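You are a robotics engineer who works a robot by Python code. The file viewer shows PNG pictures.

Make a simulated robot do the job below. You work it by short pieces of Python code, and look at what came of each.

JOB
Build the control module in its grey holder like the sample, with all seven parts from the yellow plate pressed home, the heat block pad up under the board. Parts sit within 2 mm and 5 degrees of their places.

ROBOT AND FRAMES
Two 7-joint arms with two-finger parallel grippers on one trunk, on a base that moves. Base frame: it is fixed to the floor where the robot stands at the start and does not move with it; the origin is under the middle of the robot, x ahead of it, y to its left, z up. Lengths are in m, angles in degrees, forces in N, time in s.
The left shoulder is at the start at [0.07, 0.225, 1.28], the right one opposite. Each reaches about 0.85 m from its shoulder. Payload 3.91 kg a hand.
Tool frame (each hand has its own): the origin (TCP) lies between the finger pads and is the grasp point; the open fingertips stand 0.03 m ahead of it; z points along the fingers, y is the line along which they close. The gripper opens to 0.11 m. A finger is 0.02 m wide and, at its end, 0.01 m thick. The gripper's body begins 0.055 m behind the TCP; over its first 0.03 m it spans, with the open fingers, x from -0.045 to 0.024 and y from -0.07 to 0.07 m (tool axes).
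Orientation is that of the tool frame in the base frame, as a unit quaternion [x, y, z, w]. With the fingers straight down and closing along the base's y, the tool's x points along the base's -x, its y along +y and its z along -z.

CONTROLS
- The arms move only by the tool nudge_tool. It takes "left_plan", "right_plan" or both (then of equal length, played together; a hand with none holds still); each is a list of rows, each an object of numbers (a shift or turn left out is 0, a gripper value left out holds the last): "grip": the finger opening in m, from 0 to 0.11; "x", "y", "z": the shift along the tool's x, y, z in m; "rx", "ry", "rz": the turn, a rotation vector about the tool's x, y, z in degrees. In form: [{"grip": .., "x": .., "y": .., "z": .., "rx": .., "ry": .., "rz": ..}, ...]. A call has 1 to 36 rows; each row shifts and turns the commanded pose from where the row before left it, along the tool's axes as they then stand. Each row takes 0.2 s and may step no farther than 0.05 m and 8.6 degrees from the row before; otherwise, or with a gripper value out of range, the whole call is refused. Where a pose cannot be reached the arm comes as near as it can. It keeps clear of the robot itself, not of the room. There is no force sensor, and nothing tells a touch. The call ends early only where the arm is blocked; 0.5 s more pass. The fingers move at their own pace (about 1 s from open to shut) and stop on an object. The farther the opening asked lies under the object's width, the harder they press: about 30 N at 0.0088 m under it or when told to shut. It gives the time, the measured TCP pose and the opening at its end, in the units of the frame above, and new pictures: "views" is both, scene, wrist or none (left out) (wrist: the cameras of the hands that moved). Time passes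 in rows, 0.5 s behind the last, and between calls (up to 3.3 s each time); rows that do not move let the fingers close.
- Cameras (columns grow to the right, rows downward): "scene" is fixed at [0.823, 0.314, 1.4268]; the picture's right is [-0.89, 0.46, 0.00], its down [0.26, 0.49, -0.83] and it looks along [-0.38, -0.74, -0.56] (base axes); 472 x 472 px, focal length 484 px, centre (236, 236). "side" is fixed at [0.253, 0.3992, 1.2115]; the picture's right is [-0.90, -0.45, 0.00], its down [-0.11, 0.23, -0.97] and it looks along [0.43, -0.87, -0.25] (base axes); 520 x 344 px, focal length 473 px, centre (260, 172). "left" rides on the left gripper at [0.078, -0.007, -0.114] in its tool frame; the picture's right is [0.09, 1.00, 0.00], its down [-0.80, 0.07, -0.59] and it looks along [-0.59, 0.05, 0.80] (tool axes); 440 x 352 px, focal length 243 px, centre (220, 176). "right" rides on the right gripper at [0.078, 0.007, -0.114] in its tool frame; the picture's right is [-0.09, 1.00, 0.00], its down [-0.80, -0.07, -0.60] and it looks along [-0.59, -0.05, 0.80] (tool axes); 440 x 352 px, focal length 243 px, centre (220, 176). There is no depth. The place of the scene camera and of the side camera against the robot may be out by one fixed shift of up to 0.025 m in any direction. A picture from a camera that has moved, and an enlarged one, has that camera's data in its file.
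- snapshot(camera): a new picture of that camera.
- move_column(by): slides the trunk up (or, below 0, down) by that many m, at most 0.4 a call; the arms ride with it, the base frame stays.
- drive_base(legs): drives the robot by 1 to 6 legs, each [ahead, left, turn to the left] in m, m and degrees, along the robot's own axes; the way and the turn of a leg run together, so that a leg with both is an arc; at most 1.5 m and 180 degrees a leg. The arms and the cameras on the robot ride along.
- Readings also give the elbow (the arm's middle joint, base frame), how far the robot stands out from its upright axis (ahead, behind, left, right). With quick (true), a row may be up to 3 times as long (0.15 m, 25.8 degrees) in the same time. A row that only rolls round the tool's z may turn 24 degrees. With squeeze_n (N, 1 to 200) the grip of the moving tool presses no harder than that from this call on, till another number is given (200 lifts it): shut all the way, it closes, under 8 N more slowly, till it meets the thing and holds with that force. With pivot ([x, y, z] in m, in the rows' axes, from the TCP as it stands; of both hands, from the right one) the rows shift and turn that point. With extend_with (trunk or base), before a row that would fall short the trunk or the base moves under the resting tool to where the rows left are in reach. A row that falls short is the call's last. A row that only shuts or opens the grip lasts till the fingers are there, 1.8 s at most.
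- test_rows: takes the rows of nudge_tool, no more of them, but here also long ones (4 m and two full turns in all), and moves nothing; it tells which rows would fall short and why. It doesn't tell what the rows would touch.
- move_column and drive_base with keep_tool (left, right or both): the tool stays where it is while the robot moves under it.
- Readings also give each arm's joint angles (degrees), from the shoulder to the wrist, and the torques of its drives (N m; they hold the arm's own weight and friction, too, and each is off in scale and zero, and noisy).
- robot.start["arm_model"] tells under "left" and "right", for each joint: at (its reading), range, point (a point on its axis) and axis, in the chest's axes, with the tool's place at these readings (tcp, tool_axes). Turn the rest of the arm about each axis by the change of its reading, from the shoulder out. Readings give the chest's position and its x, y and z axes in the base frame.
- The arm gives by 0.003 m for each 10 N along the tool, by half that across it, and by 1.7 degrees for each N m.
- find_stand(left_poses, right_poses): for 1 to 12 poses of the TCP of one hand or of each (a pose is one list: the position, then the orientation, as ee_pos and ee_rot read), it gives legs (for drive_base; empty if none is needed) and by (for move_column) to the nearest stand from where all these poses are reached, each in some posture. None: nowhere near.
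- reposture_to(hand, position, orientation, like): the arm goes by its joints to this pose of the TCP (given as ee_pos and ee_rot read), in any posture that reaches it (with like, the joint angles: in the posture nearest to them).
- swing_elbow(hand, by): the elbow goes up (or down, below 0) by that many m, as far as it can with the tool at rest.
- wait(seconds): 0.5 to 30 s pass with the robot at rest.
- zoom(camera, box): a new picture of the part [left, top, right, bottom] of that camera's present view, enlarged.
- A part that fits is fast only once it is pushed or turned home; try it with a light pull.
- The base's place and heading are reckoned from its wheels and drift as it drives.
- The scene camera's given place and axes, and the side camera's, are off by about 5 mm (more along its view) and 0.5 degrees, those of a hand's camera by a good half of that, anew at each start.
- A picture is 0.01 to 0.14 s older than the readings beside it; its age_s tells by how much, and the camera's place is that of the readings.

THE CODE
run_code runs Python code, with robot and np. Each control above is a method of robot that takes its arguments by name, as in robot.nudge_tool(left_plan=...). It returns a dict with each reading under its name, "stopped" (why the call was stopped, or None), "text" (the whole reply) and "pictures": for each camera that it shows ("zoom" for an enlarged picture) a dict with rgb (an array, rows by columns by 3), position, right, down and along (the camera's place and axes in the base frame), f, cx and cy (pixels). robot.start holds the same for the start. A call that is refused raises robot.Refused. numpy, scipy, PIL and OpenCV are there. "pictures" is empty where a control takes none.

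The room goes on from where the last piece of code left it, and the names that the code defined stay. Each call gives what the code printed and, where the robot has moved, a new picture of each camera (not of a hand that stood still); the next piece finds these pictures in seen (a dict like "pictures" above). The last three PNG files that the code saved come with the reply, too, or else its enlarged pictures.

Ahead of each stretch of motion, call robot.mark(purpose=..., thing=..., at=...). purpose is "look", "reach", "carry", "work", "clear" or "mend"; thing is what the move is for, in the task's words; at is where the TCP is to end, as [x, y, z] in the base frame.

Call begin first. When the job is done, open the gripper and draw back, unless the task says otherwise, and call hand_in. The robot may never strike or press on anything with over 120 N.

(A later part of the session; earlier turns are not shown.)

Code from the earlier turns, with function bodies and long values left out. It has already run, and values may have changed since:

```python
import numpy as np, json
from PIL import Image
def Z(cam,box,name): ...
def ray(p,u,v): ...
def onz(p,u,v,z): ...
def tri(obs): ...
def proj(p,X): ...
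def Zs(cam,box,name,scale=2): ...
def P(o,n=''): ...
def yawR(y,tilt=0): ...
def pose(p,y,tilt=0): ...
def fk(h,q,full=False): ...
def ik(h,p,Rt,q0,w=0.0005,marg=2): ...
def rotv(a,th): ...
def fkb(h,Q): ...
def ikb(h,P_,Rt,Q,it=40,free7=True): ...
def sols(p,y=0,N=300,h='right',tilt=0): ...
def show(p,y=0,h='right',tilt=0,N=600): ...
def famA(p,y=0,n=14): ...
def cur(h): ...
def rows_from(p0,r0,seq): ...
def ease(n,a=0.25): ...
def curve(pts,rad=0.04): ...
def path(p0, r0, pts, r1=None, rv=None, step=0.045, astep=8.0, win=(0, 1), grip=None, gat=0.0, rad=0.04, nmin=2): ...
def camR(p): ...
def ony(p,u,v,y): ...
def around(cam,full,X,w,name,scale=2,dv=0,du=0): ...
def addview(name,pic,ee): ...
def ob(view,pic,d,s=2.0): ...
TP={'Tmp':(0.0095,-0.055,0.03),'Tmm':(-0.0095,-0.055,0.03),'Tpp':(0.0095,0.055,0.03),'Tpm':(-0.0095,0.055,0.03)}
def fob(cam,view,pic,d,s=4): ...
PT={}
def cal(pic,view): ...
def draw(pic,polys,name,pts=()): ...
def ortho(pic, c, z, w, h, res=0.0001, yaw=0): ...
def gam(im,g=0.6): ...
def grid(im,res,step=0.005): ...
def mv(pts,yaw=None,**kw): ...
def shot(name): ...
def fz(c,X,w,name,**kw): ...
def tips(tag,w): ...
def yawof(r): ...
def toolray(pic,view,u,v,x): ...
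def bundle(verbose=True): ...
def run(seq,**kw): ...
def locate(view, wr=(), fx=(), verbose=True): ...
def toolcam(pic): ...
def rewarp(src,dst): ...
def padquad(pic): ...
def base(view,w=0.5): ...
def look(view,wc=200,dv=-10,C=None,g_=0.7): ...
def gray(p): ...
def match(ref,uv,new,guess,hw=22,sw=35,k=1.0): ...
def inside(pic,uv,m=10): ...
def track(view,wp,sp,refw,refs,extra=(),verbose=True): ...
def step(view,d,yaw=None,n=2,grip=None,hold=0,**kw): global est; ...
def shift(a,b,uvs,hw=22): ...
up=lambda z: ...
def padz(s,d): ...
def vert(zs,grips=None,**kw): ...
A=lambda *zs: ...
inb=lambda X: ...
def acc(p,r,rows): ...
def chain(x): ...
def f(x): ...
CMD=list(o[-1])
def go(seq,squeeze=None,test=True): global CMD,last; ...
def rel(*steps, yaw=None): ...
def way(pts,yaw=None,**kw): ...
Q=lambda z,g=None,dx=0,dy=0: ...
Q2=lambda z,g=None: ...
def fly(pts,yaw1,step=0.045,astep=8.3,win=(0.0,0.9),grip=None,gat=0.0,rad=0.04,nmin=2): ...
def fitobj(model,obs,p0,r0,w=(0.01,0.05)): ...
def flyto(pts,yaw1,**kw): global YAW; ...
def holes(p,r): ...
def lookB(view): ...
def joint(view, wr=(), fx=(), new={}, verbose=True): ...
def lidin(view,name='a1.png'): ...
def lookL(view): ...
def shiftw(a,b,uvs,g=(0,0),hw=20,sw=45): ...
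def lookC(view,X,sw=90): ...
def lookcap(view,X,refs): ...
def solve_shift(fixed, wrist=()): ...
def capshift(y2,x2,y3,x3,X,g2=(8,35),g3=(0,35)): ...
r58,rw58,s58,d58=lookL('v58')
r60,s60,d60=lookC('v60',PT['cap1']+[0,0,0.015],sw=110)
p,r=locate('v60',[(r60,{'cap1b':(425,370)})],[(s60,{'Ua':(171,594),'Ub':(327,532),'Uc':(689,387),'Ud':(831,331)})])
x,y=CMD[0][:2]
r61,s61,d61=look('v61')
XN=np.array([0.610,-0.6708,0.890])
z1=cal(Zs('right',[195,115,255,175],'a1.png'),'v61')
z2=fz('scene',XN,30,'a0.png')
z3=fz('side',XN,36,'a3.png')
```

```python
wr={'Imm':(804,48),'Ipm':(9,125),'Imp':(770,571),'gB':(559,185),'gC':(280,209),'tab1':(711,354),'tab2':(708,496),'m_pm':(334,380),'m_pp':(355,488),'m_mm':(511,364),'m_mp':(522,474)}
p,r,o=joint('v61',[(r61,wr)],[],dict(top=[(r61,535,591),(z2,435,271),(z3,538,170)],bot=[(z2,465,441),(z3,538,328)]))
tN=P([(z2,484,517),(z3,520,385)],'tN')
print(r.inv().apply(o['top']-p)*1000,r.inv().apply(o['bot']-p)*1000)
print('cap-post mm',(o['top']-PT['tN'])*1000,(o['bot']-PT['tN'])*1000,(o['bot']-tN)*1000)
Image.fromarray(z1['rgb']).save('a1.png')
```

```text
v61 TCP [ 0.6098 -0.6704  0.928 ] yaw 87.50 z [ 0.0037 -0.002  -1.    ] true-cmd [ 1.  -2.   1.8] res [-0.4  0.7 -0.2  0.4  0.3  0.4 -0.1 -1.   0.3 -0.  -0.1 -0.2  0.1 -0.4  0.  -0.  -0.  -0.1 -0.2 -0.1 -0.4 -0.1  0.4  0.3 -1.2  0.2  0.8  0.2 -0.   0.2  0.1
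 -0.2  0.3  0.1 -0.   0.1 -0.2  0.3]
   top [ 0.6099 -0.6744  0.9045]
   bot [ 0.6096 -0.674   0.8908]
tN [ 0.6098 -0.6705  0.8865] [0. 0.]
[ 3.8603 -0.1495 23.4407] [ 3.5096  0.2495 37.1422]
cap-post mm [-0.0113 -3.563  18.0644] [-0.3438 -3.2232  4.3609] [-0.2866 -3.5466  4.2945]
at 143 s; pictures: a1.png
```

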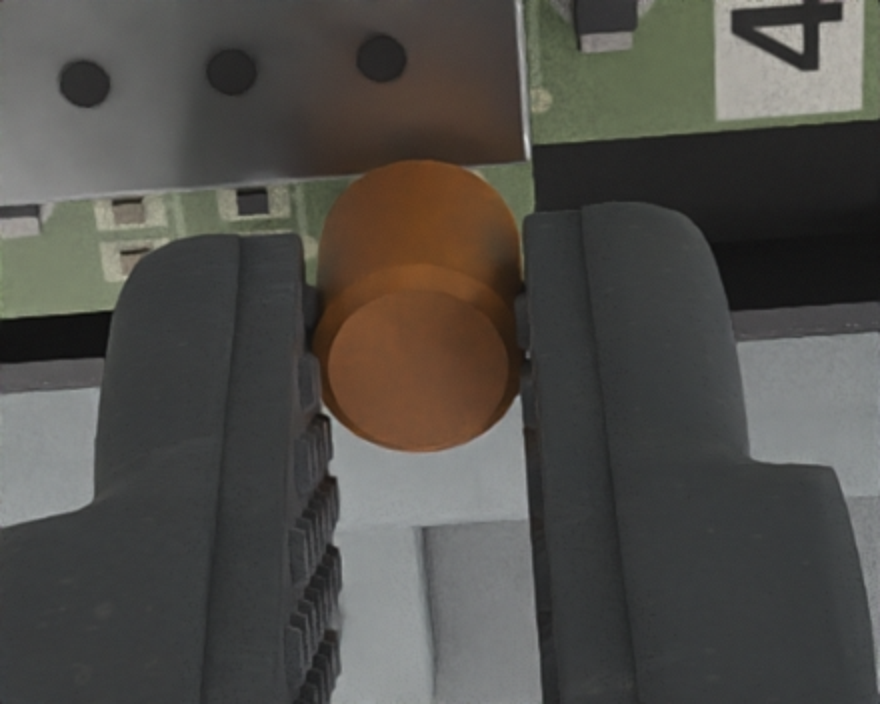

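```python
bot61=(o['bot']+o['top']-[0,0,0.0136])/2
go(rel((0.1,2.7,-0.5),(0.1,2.7,-1.8),(0.1,2.7,-1.8)))
y1,y2,y3=lookcap('v62',XN,None)
def fshift(y2,x2,y3,x3,X,uv2,uv3,g2=(0,0),g3=(0,0)):
    a=shiftw(y2,x2,uv2,g=g2,hw=28,sw=50);b=shiftw(y3,x3,uv3,g=g3,hw=28,sw=50);print(a,b)
    return solve_shift([(y2,X,np.nanmedian(a,0)),(y3,X,np.nanmedian(b,0))])
d=fshift(z2,y2,z3,y3,bot61,[(160,135),(680,40),(435,280)],[(490,175),(375,150),(590,70)],g2=(10,40),g3=(-10,30))
print('cap bottom - post tip',(bot61+d-PT['tN'])*1000)
```

```text
rows 3 t 143.3 stopped None cmd [ 0.6089 -0.6657  0.9244] read-cmd mm [ 1.2 -2.8  1.5] rot [ 0.08 -0.08 -0.13] grip 0.011
  q [87.7, 76.4, -118.9, 69.8, -59.9, 9.8, -1.5] tq [10.92, 0.24, 6.75, -1.31, 0.01, -0.16, -0.13]
a1.png (880, 704) f 2849.6
a2.png (944, 944) f 15235.6
a3.png (1040, 688) f 13652.0
[array([21.2, 60.5]), array([21.6, 59.8]), array([15.4, 60. ])] [array([-15.2,  45.2]), array([-16.7,  44.3]), array([-15.1,  44.4])]
shift mm [-0.01  3.71 -3.05] res [ 0.1 -0.5 -0.3  0.6]
cap bottom - post tip [-0.1886  0.3173  1.3597]
at 143 s; pictures: scene, right, side, a1.png, a2.png, a3.png
```

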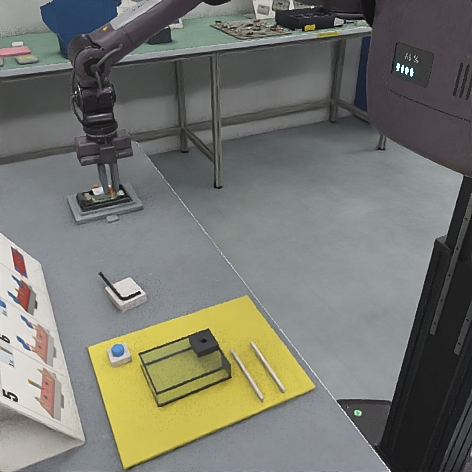

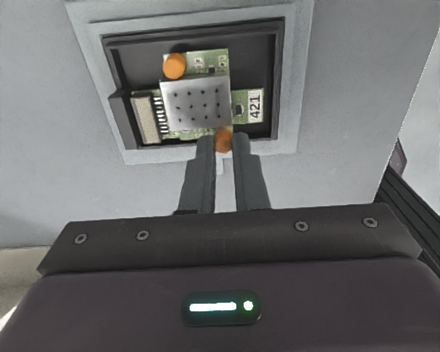

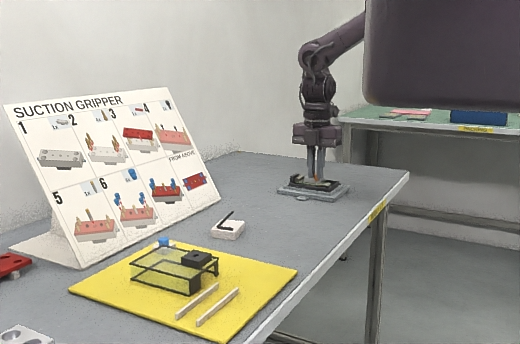

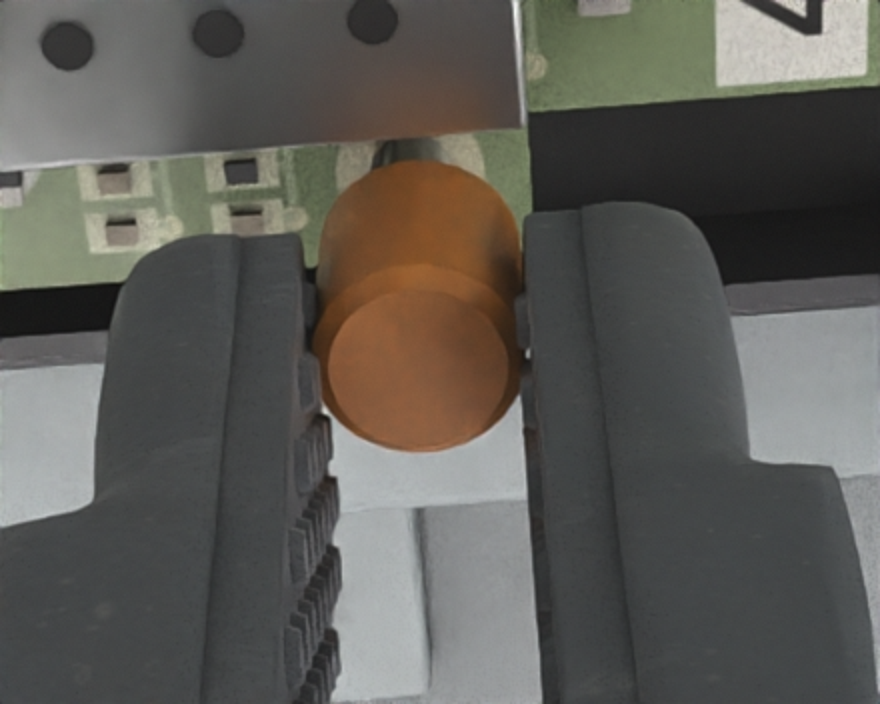

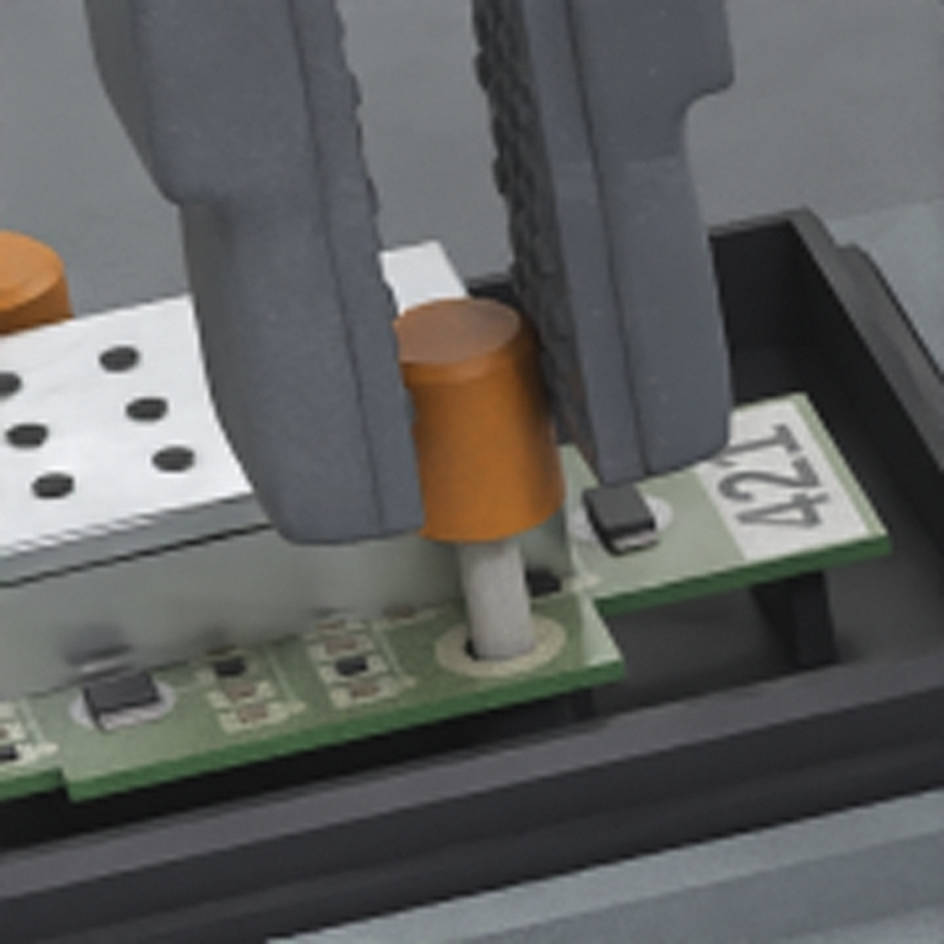

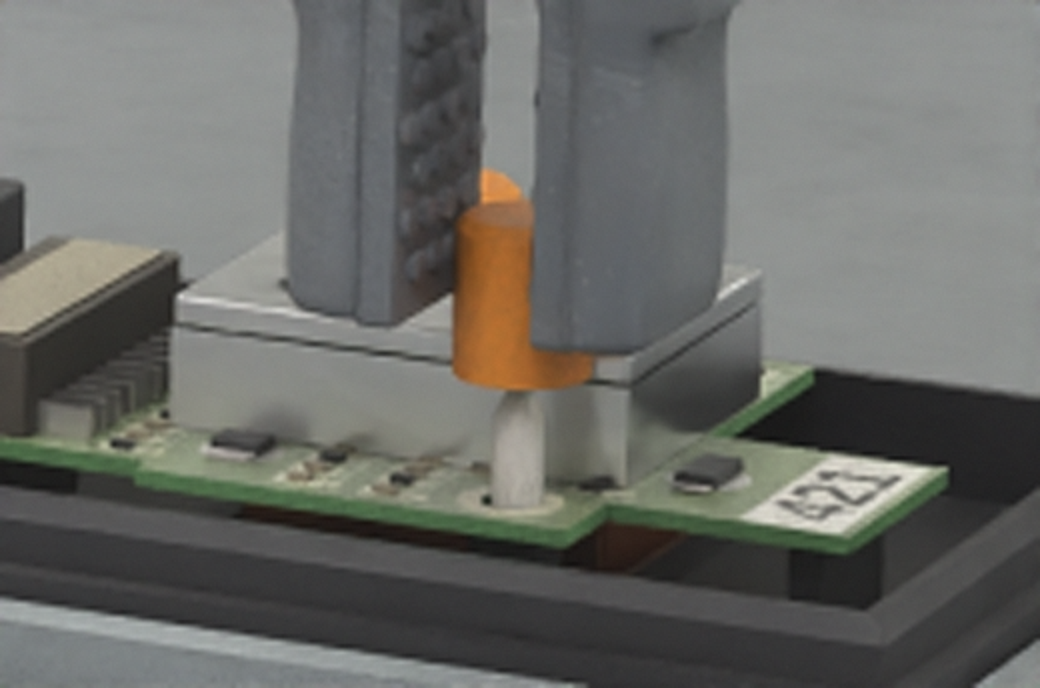

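```python
bot62=bot61+d
go(rel((0.1,0,-2.5),(0.1,0,-5.5),(0.1,0,-8.5),(0.1,0,-8.5)))
x1,x2,x3=lookcap('v63',XN,None)
d=fshift(y2,x2,y3,x3,bot62,[(180,195),(700,100),(455,340)],[(475,215),(545,340),(660,40)],g2=(20,100),g3=(0,95))
print('cap bottom - post tip',(bot62+d-PT['tN'])*1000,bot62+d)
```

```text
rows 4 t 144.2 stopped None cmd [ 0.609  -0.6657  0.9159] read-cmd mm [ 1.2 -1.1  0.3] rot [-0.08  0.08 -0.13] grip 0.011
  q [86.0, 75.4, -119.1, 68.9, -58.3, 10.2, -0.9] tq [11.8, -0.58, 6.88, -1.13, 0.09, 0.02, -0.07]
a1.png (880, 704) f 2849.6
a2.png (944, 944) f 15235.6
a3.png (1040, 688) f 13652.0
[array([ 19.5, 123.6]), array([nan, nan]), array([ 16.1, 118.1])] [array([ -7.7, 100.8]), array([-10.3, 109.4]), array([ -8.7, 109.2])]
shift mm [ 0.32  0.44 -9.62] res [-0.  0.  0. -0.]
cap bottom - post tip [ 0.1277  0.7564 -8.2622] [ 0.61   -0.67    0.8782]
at 144 s; pictures: scene, right, side, a1.png, a2.png, a3.png
```

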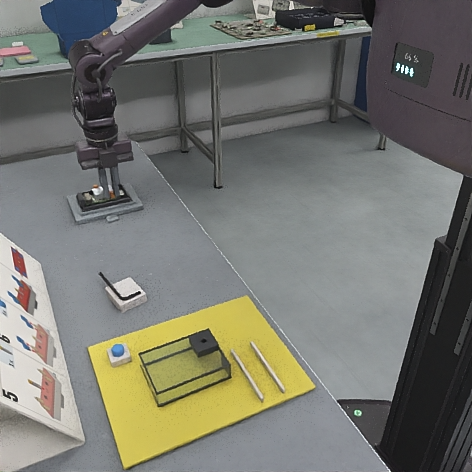

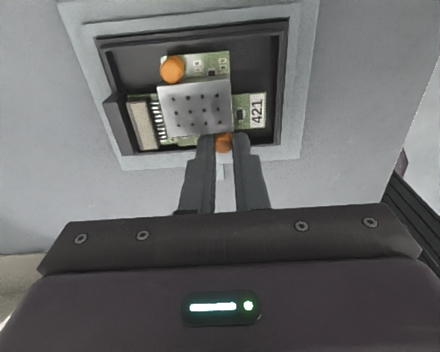

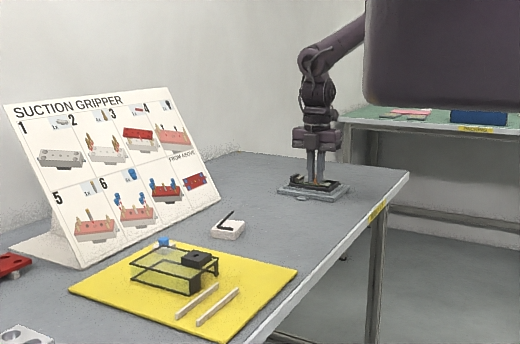

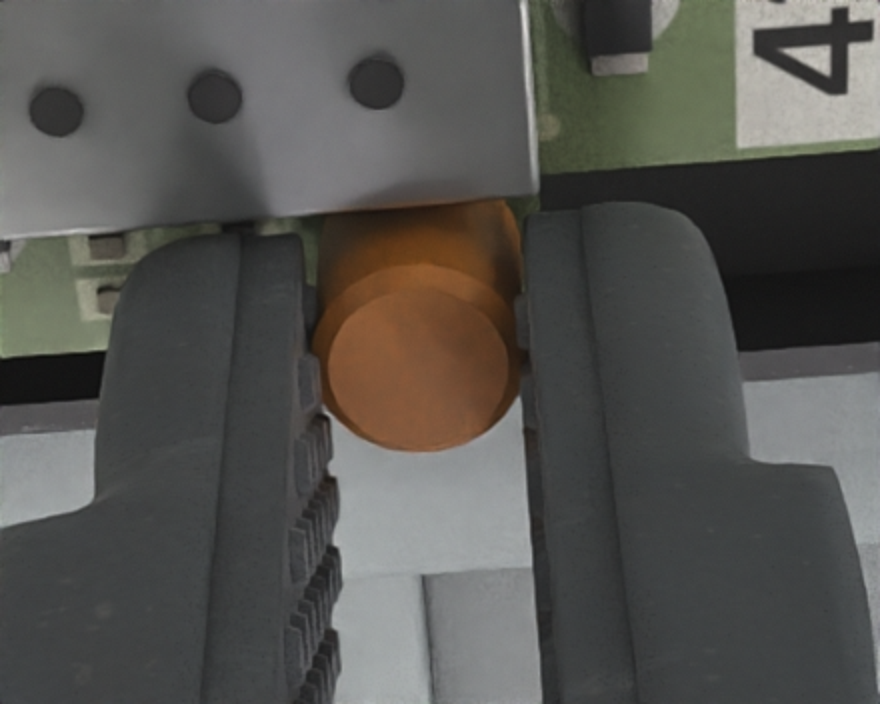

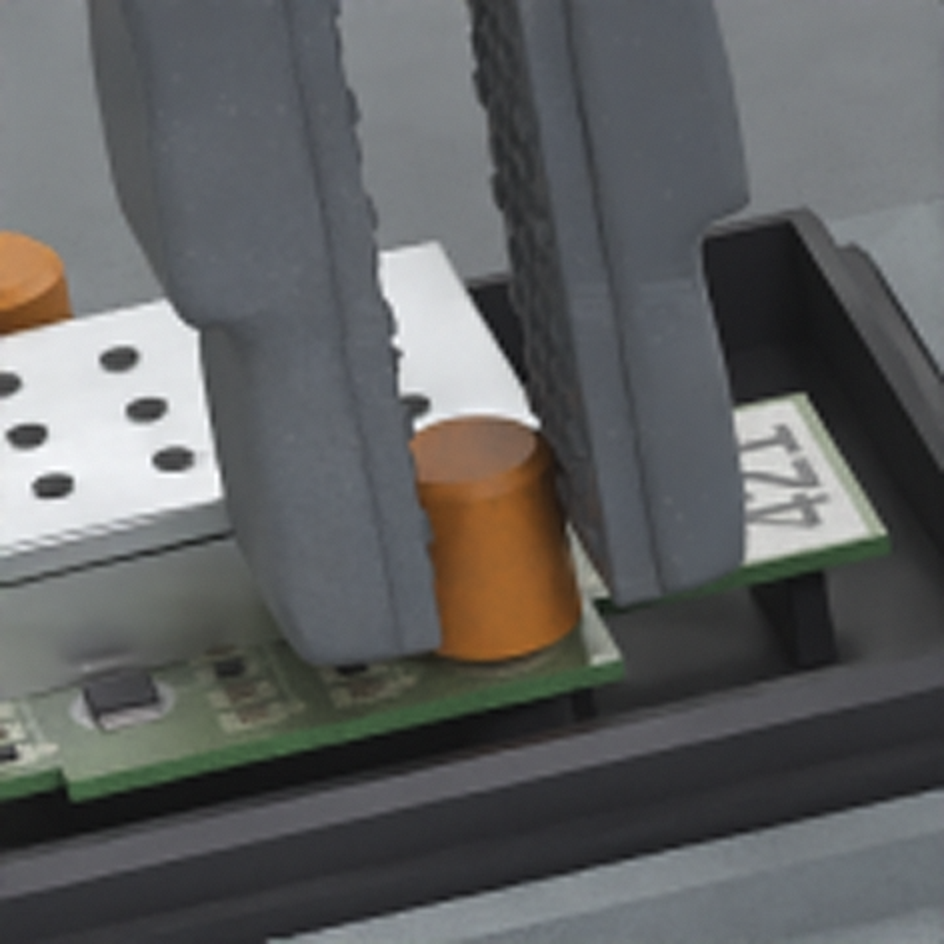

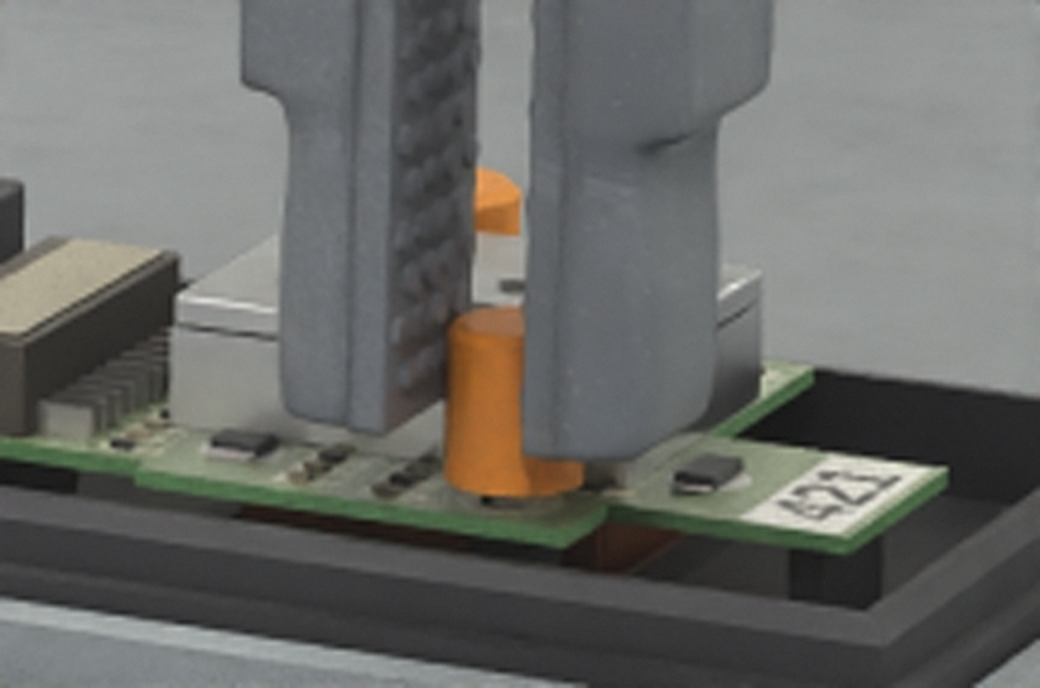

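```python
bot63=bot62+d
robot.mark(purpose='work',thing='second orange cap',at=[0.6101,-0.6665,0.912])
go(rel((0,-0.2,-4),(0,-0.2,-8),(0,-0.2,-12),(0,-0.2,-14.5),(0,-0.2,-14.5),(0,-0.2,-14.5)))
y1,y2,y3=lookcap('v64',XN,None)
print('cap');d=fshift(x2,y2,x3,y3,bot63,[(475,455),(490,480)],[(470,322),(465,335)],g2=(5,25),g3=(0,22));print(bot63+d)
print('fingers');df=fshift(x2,y2,x3,y3,bot63,[(195,320),(725,215)],[(265,95),(665,145)],g2=(5,35),g3=(0,35))
```

```text
rows 6 t 145.5 stopped None cmd [ 0.609  -0.6659  0.9014] read-cmd mm [ 1.1 -0.  10. ] rot [-0.49 -0.31  0.03] grip 0.0111
  q [84.5, 74.3, -119.0, 67.6, -56.8, 10.7, -0.6] tq [5.21, -2.28, 3.33, 0.5, 0.84, 0.39, -0.14]
a1.png (880, 704) f 2849.6
a2.png (944, 944) f 15235.6
a3.png (1040, 688) f 13652.0
cap
[array([36.9, 57.4]), array([ 6.1, 25.4])] [array([-4. , 27.9]), array([-1.7, 56.1])]
shift mm [-0.6   1.71 -2.96] res [-0.4  2.8  1.7 -2.8]
[ 0.6094 -0.6683  0.8753]
fingers
[array([11.9, 66.2]), array([ 6.9, 54.5])] [array([-2.8, 59.7]), array([-0.7, 63.8])]
shift mm [ 0.03 -0.49 -5.42] res [-0.3  2.3  1.4 -2.4]
at 146 s; pictures: scene, right, side, a1.png, a2.png, a3.png
```

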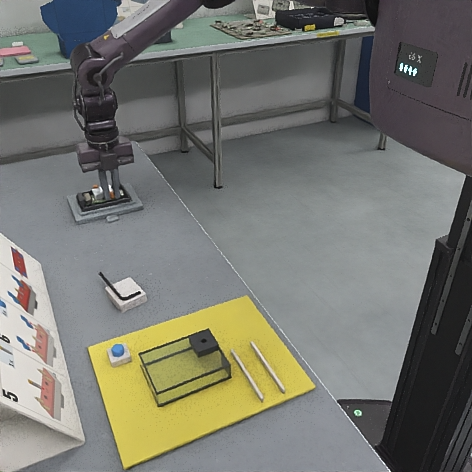

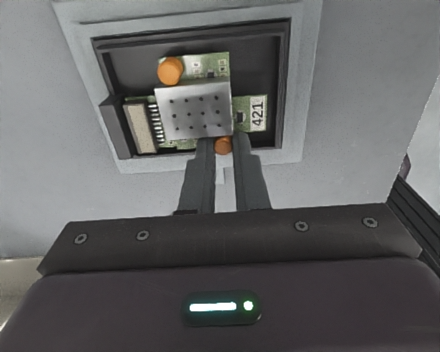

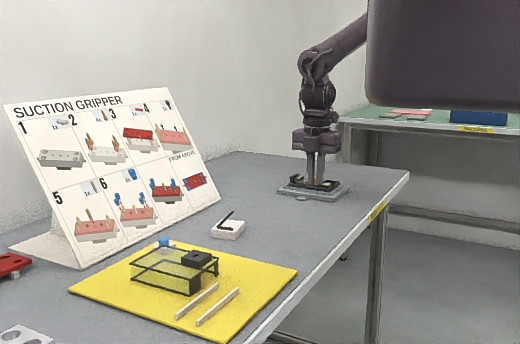

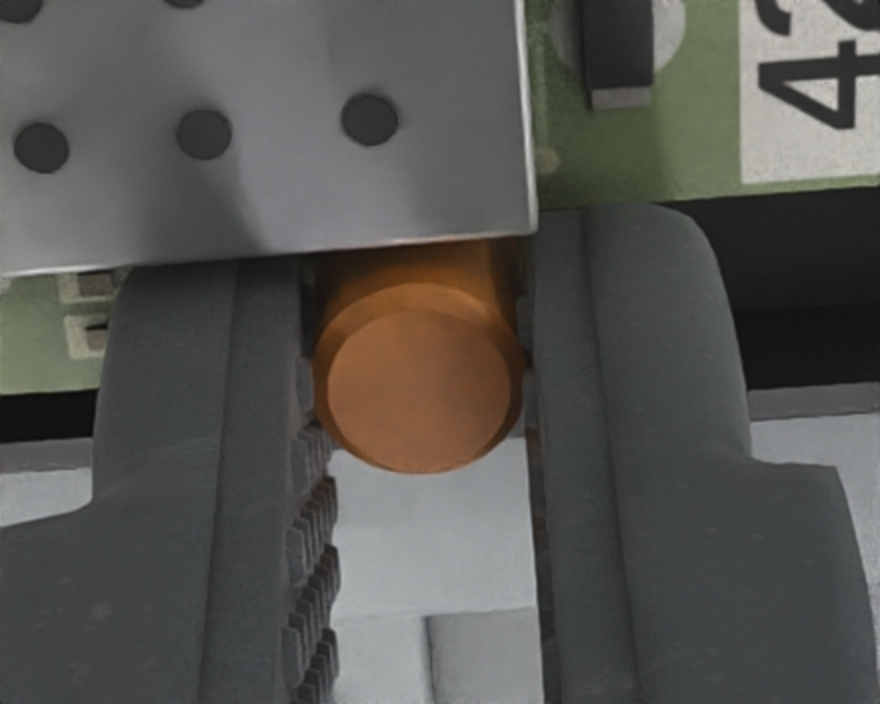

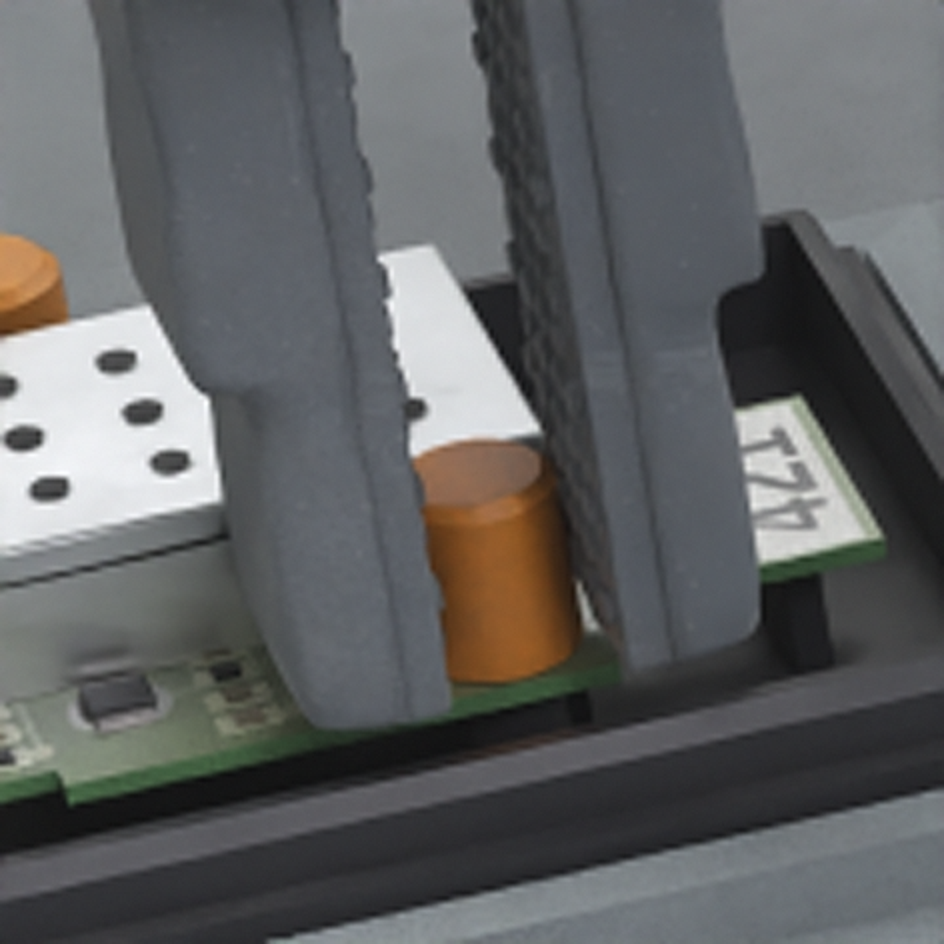

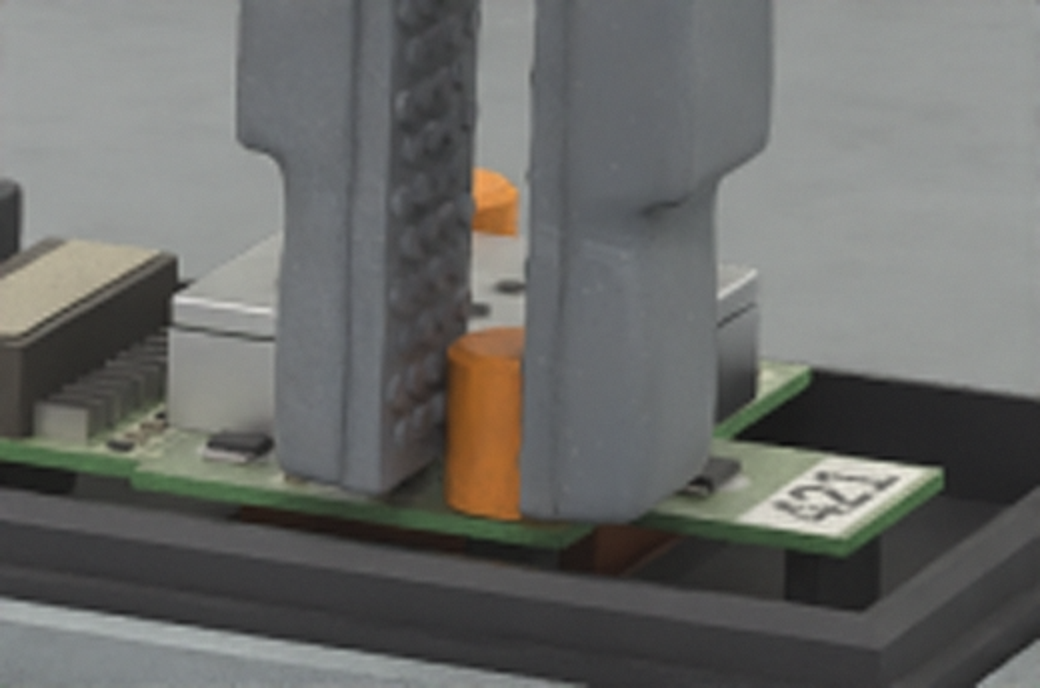

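```python
go(rel((0,0,-1.5),(0,0,4),(0,0,9),(0,0,12.5),(0,0,12.5)))
x1,x2,x3=lookcap('v65',XN,None)
print('cap',shiftw(y3,x3,[(470,345)],g=(0,-30),hw=18),'lid,tab,port,tray',shiftw(y3,x3,[(180,300),(935,475),(15,190),(880,645)],g=(0,-15)))
```

```text
rows 5 t 146.8 stopped None cmd [ 0.609  -0.6659  0.9139] read-cmd mm [ 0.4 -0.6  0.3] rot [ 0.08 -0.08 -0.13] grip 0.0109
  q [85.2, 75.4, -118.6, 68.7, -57.9, 10.4, -1.1] tq [10.9, 0.89, 6.76, -1.89, -0.09, -0.1, -0.13]
a1.png (880, 704) f 2849.6
a2.png (944, 944) f 15235.6
a3.png (1040, 688) f 13652.0
cap [array([  6.3, -33.1])] lid,tab,port,tray [array([  2. , -28.4]), array([  3.5, -30.3]), array([  2.6, -21.6]), array([  4.3, -37.9])]
at 147 s; pictures: scene, side, a1.png, a2.png, a3.png
```

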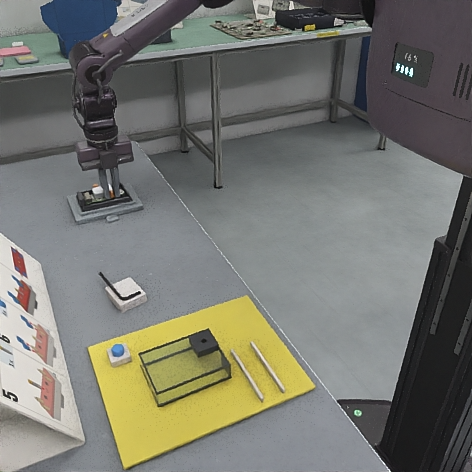

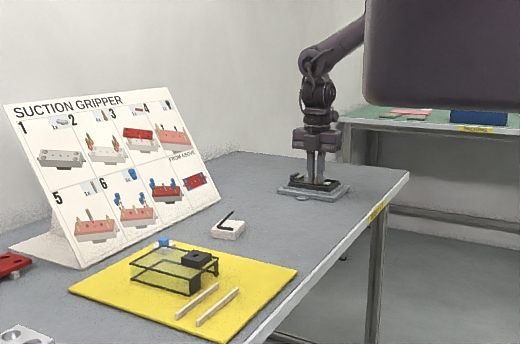

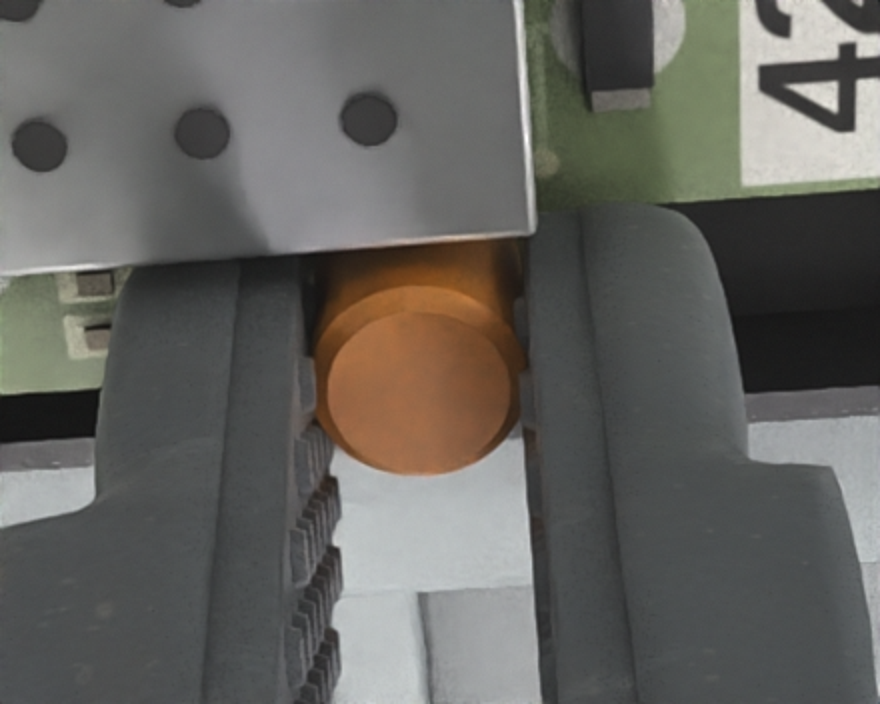

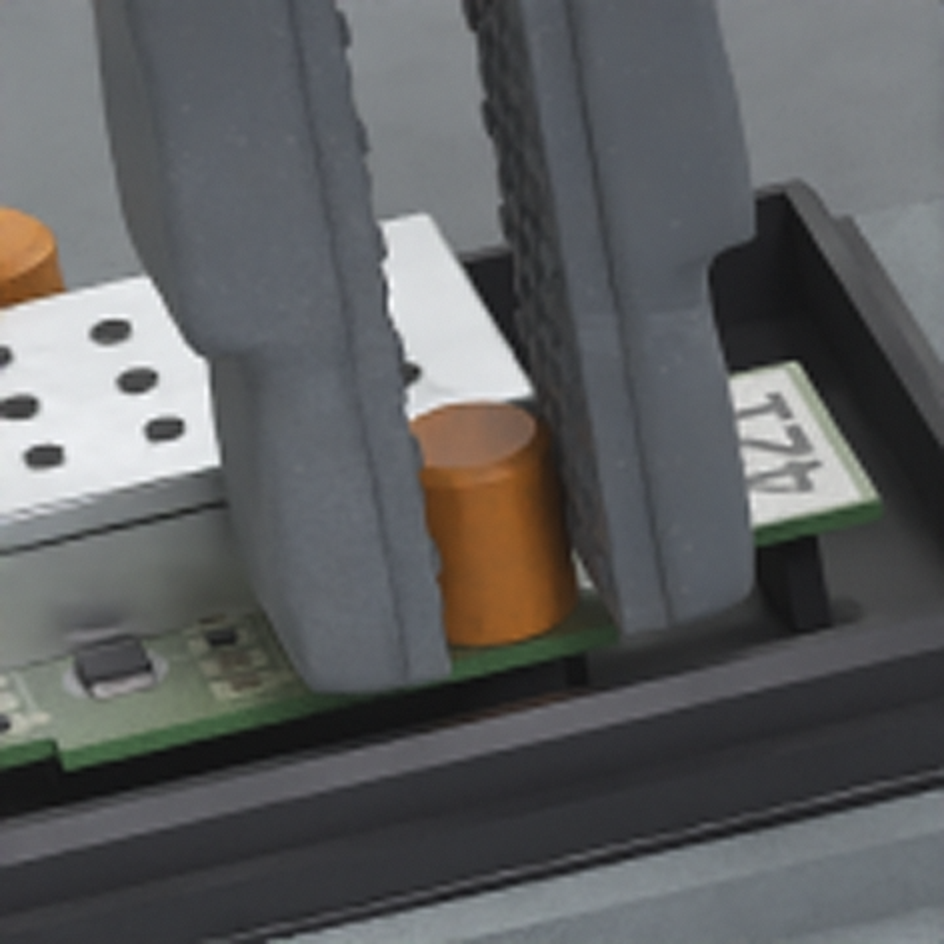

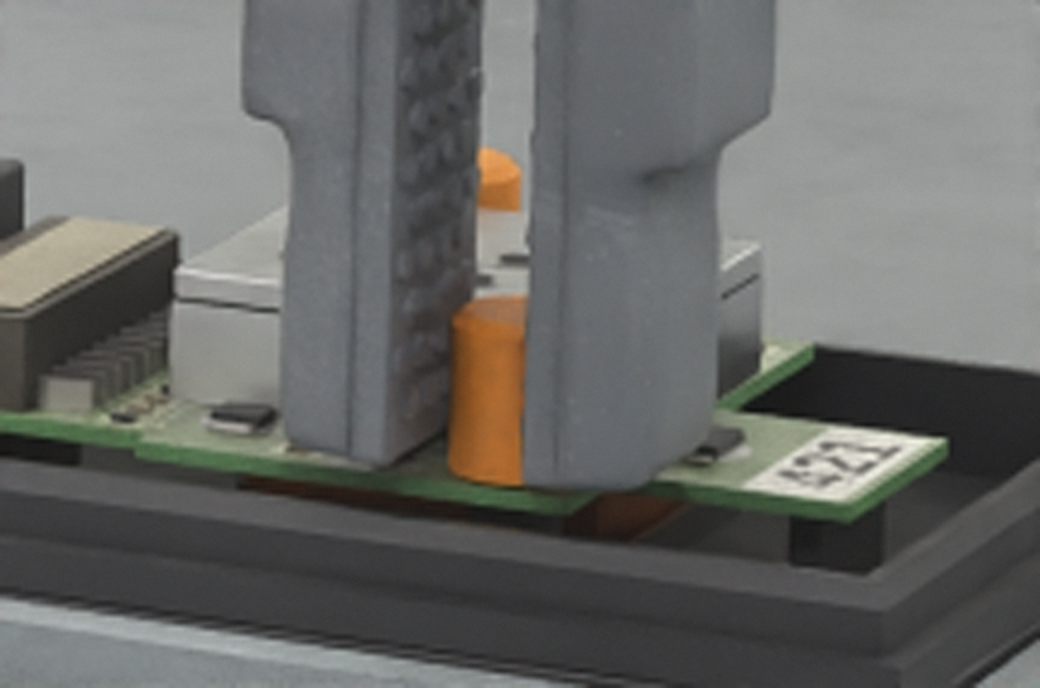

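```python
go(rel((0,0,-3),(0,0,-6),(0,0,-6),(0,0,-4)))
robot.mark(purpose='clear',thing='second orange cap',at=[0.610,-0.666,0.94])
go(rel((0,0,0,0.016),(0,0,4),(0,0,15),(0,0,30,0.03)))
r66,rw66,s66,d66=lookL('v66')
a=shift(s58,s66,[(875,450),(135,745),(320,560),(870,325),(55,905),(75,650),(326,361)],hw=25);b=shift(d58,d66,[(905,470),(60,435),(655,380),(160,240),(860,600),(875,670)],hw=25)
print(a);print(b)
Image.fromarray(gam(rw66['rgb'],0.7)).save('a1.png')
```

```text
rows 4 t 147.9 stopped None cmd [ 0.609  -0.6659  0.9099] read-cmd mm [ 0.1 -2.   1.2] rot [-0.08 -0.08 -0.13] grip 0.0109
  q [84.6, 75.0, -118.5, 68.1, -57.4, 10.6, -1.1] tq [10.62, 0.33, 6.0, -2.03, 0.03, -0.21, -0.22]
rows 4 t 149.5 stopped None cmd [ 0.609  -0.6659  0.9399] read-cmd mm [ 0.  -1.9 -1.2] rot [ 0.    0.   -0.13] grip 0.0297
  q [88.5, 77.9, -116.6, 71.1, -62.9, 8.5, -2.4] tq [10.1, -0.81, 7.16, -1.99, -0.03, -0.04, -0.15]
a0.png (880, 704) f 1424.8
a0.png (880, 704) f 712.4
a0.png (944, 944) f 10157.0
a0.png (1040, 688) f 10910.2
[array([-1.2, -1.6]), array([-1.6, -2. ]), array([-2., -3.]), array([nan, nan]), array([ 0.3, -0.2]), array([-0.9, -2. ]), array([ 5.8, -3.9])]
[array([ 1.6, -0.9]), array([ 1. , -0.8]), array([ 6.4, -3.8]), array([ 1.7, -0.6]), array([ 1.3, -0.6]), array([-0.2,  0. ])]
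at 150 s; pictures: scene, right, side, a2.png, a3.png, a1.png
```

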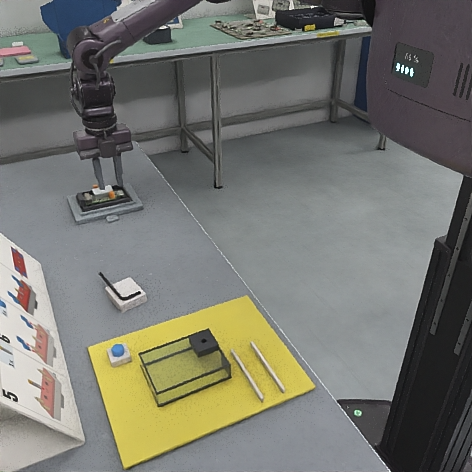

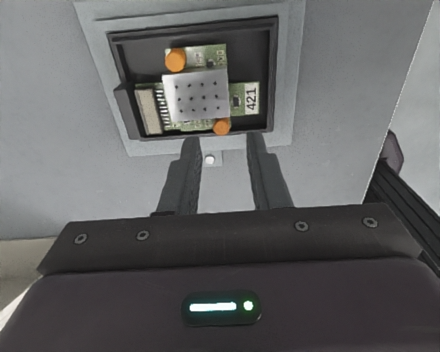

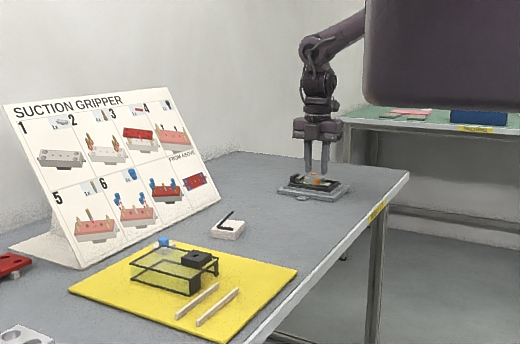

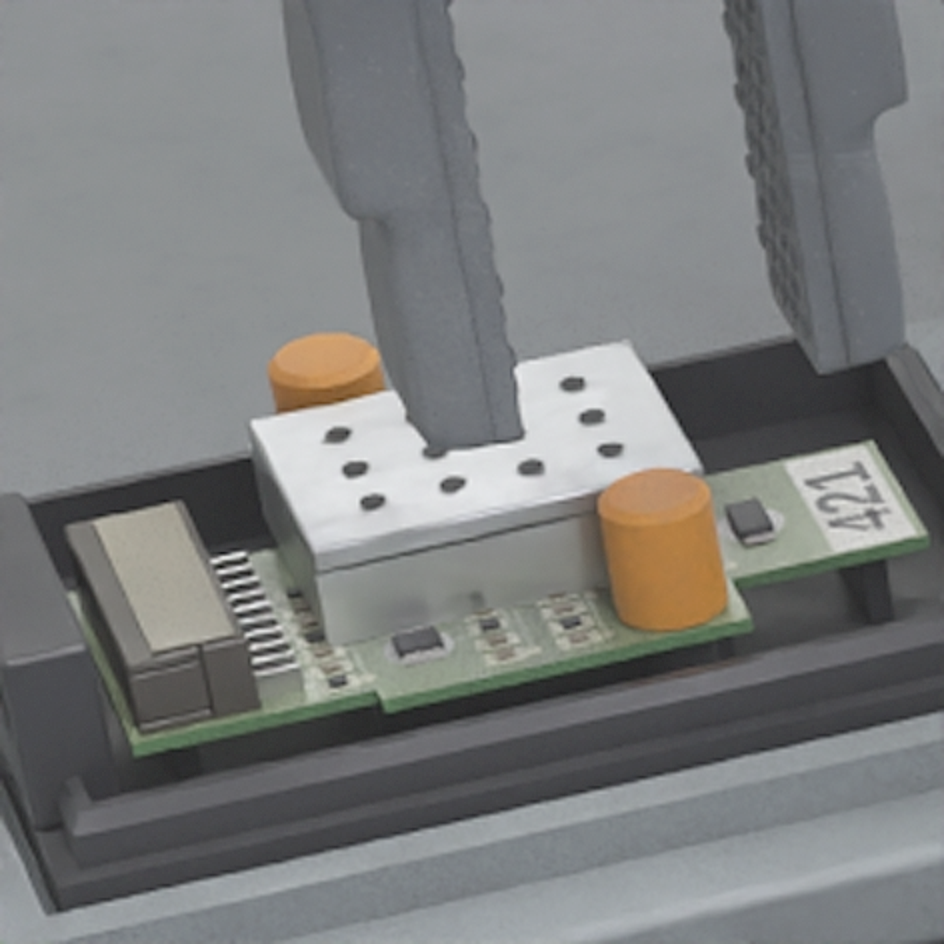

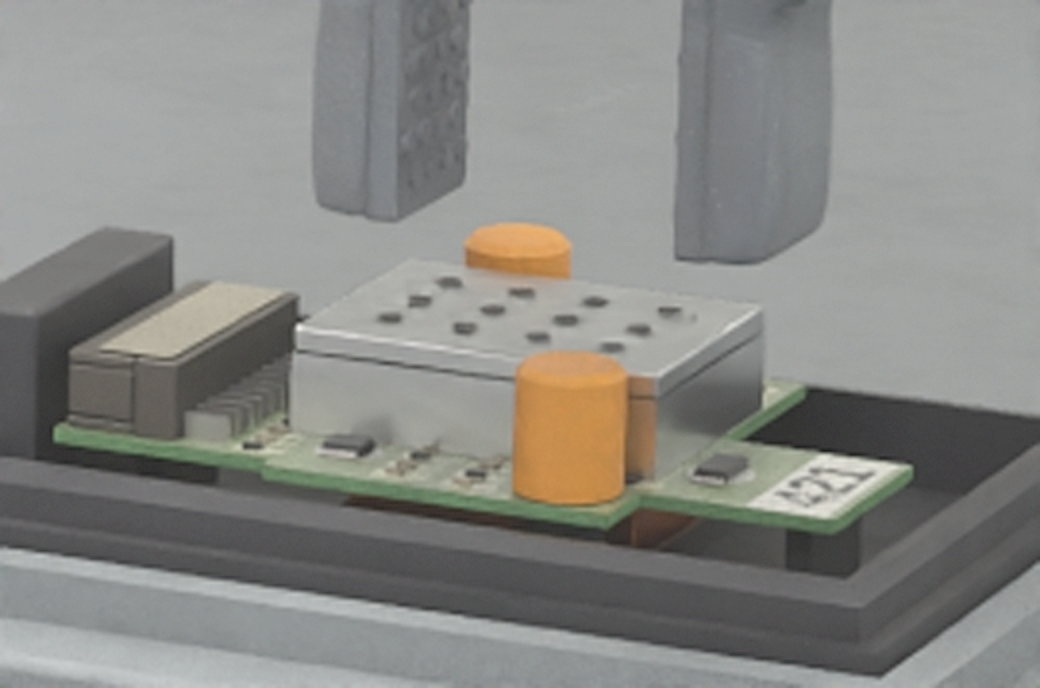

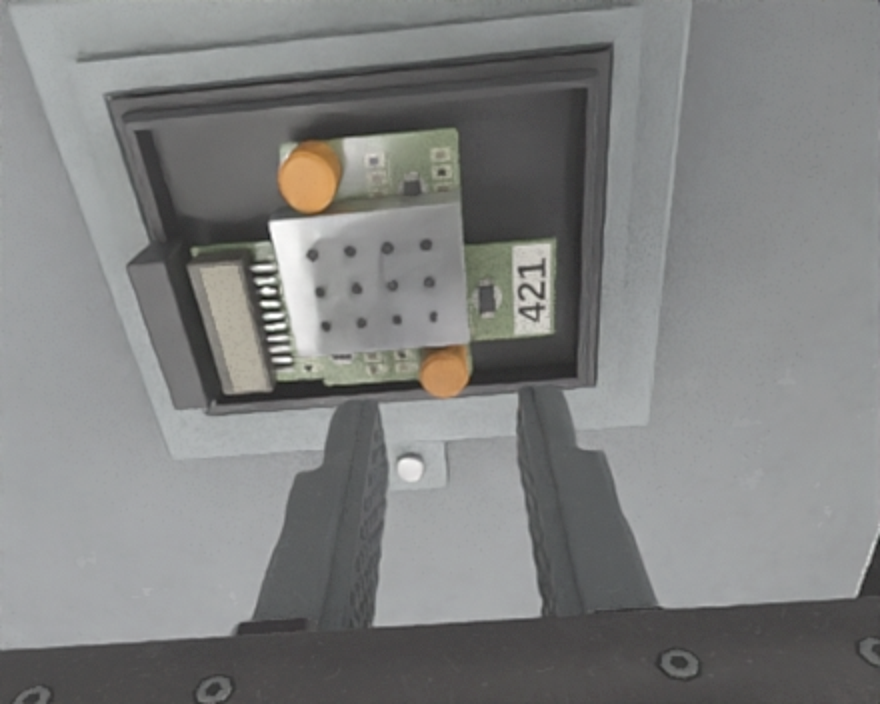

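```python
CV=np.array([0.655,-0.1475,0.875])
t66=cal(Zs('right',[95,5,295,165],'a1.png'),'v66');Image.fromarray(gam(t66['rgb'],0.55)).save('a1.png')
cs=fz('scene',CV,108,'a2.png');cd=fz('side',CV,104,'a3.png')
Image.fromarray(gam(cs['rgb'],0.7)).save('a2.png');Image.fromarray(gam(cd['rgb'],0.7)).save('a3.png')
```

```text
a1.png (880, 704) f 1068.6
a2.png (944, 944) f 4232.0
a3.png (1040, 688) f 4725.6
at 150 s; pictures: a1.png, a2.png, a3.png
```

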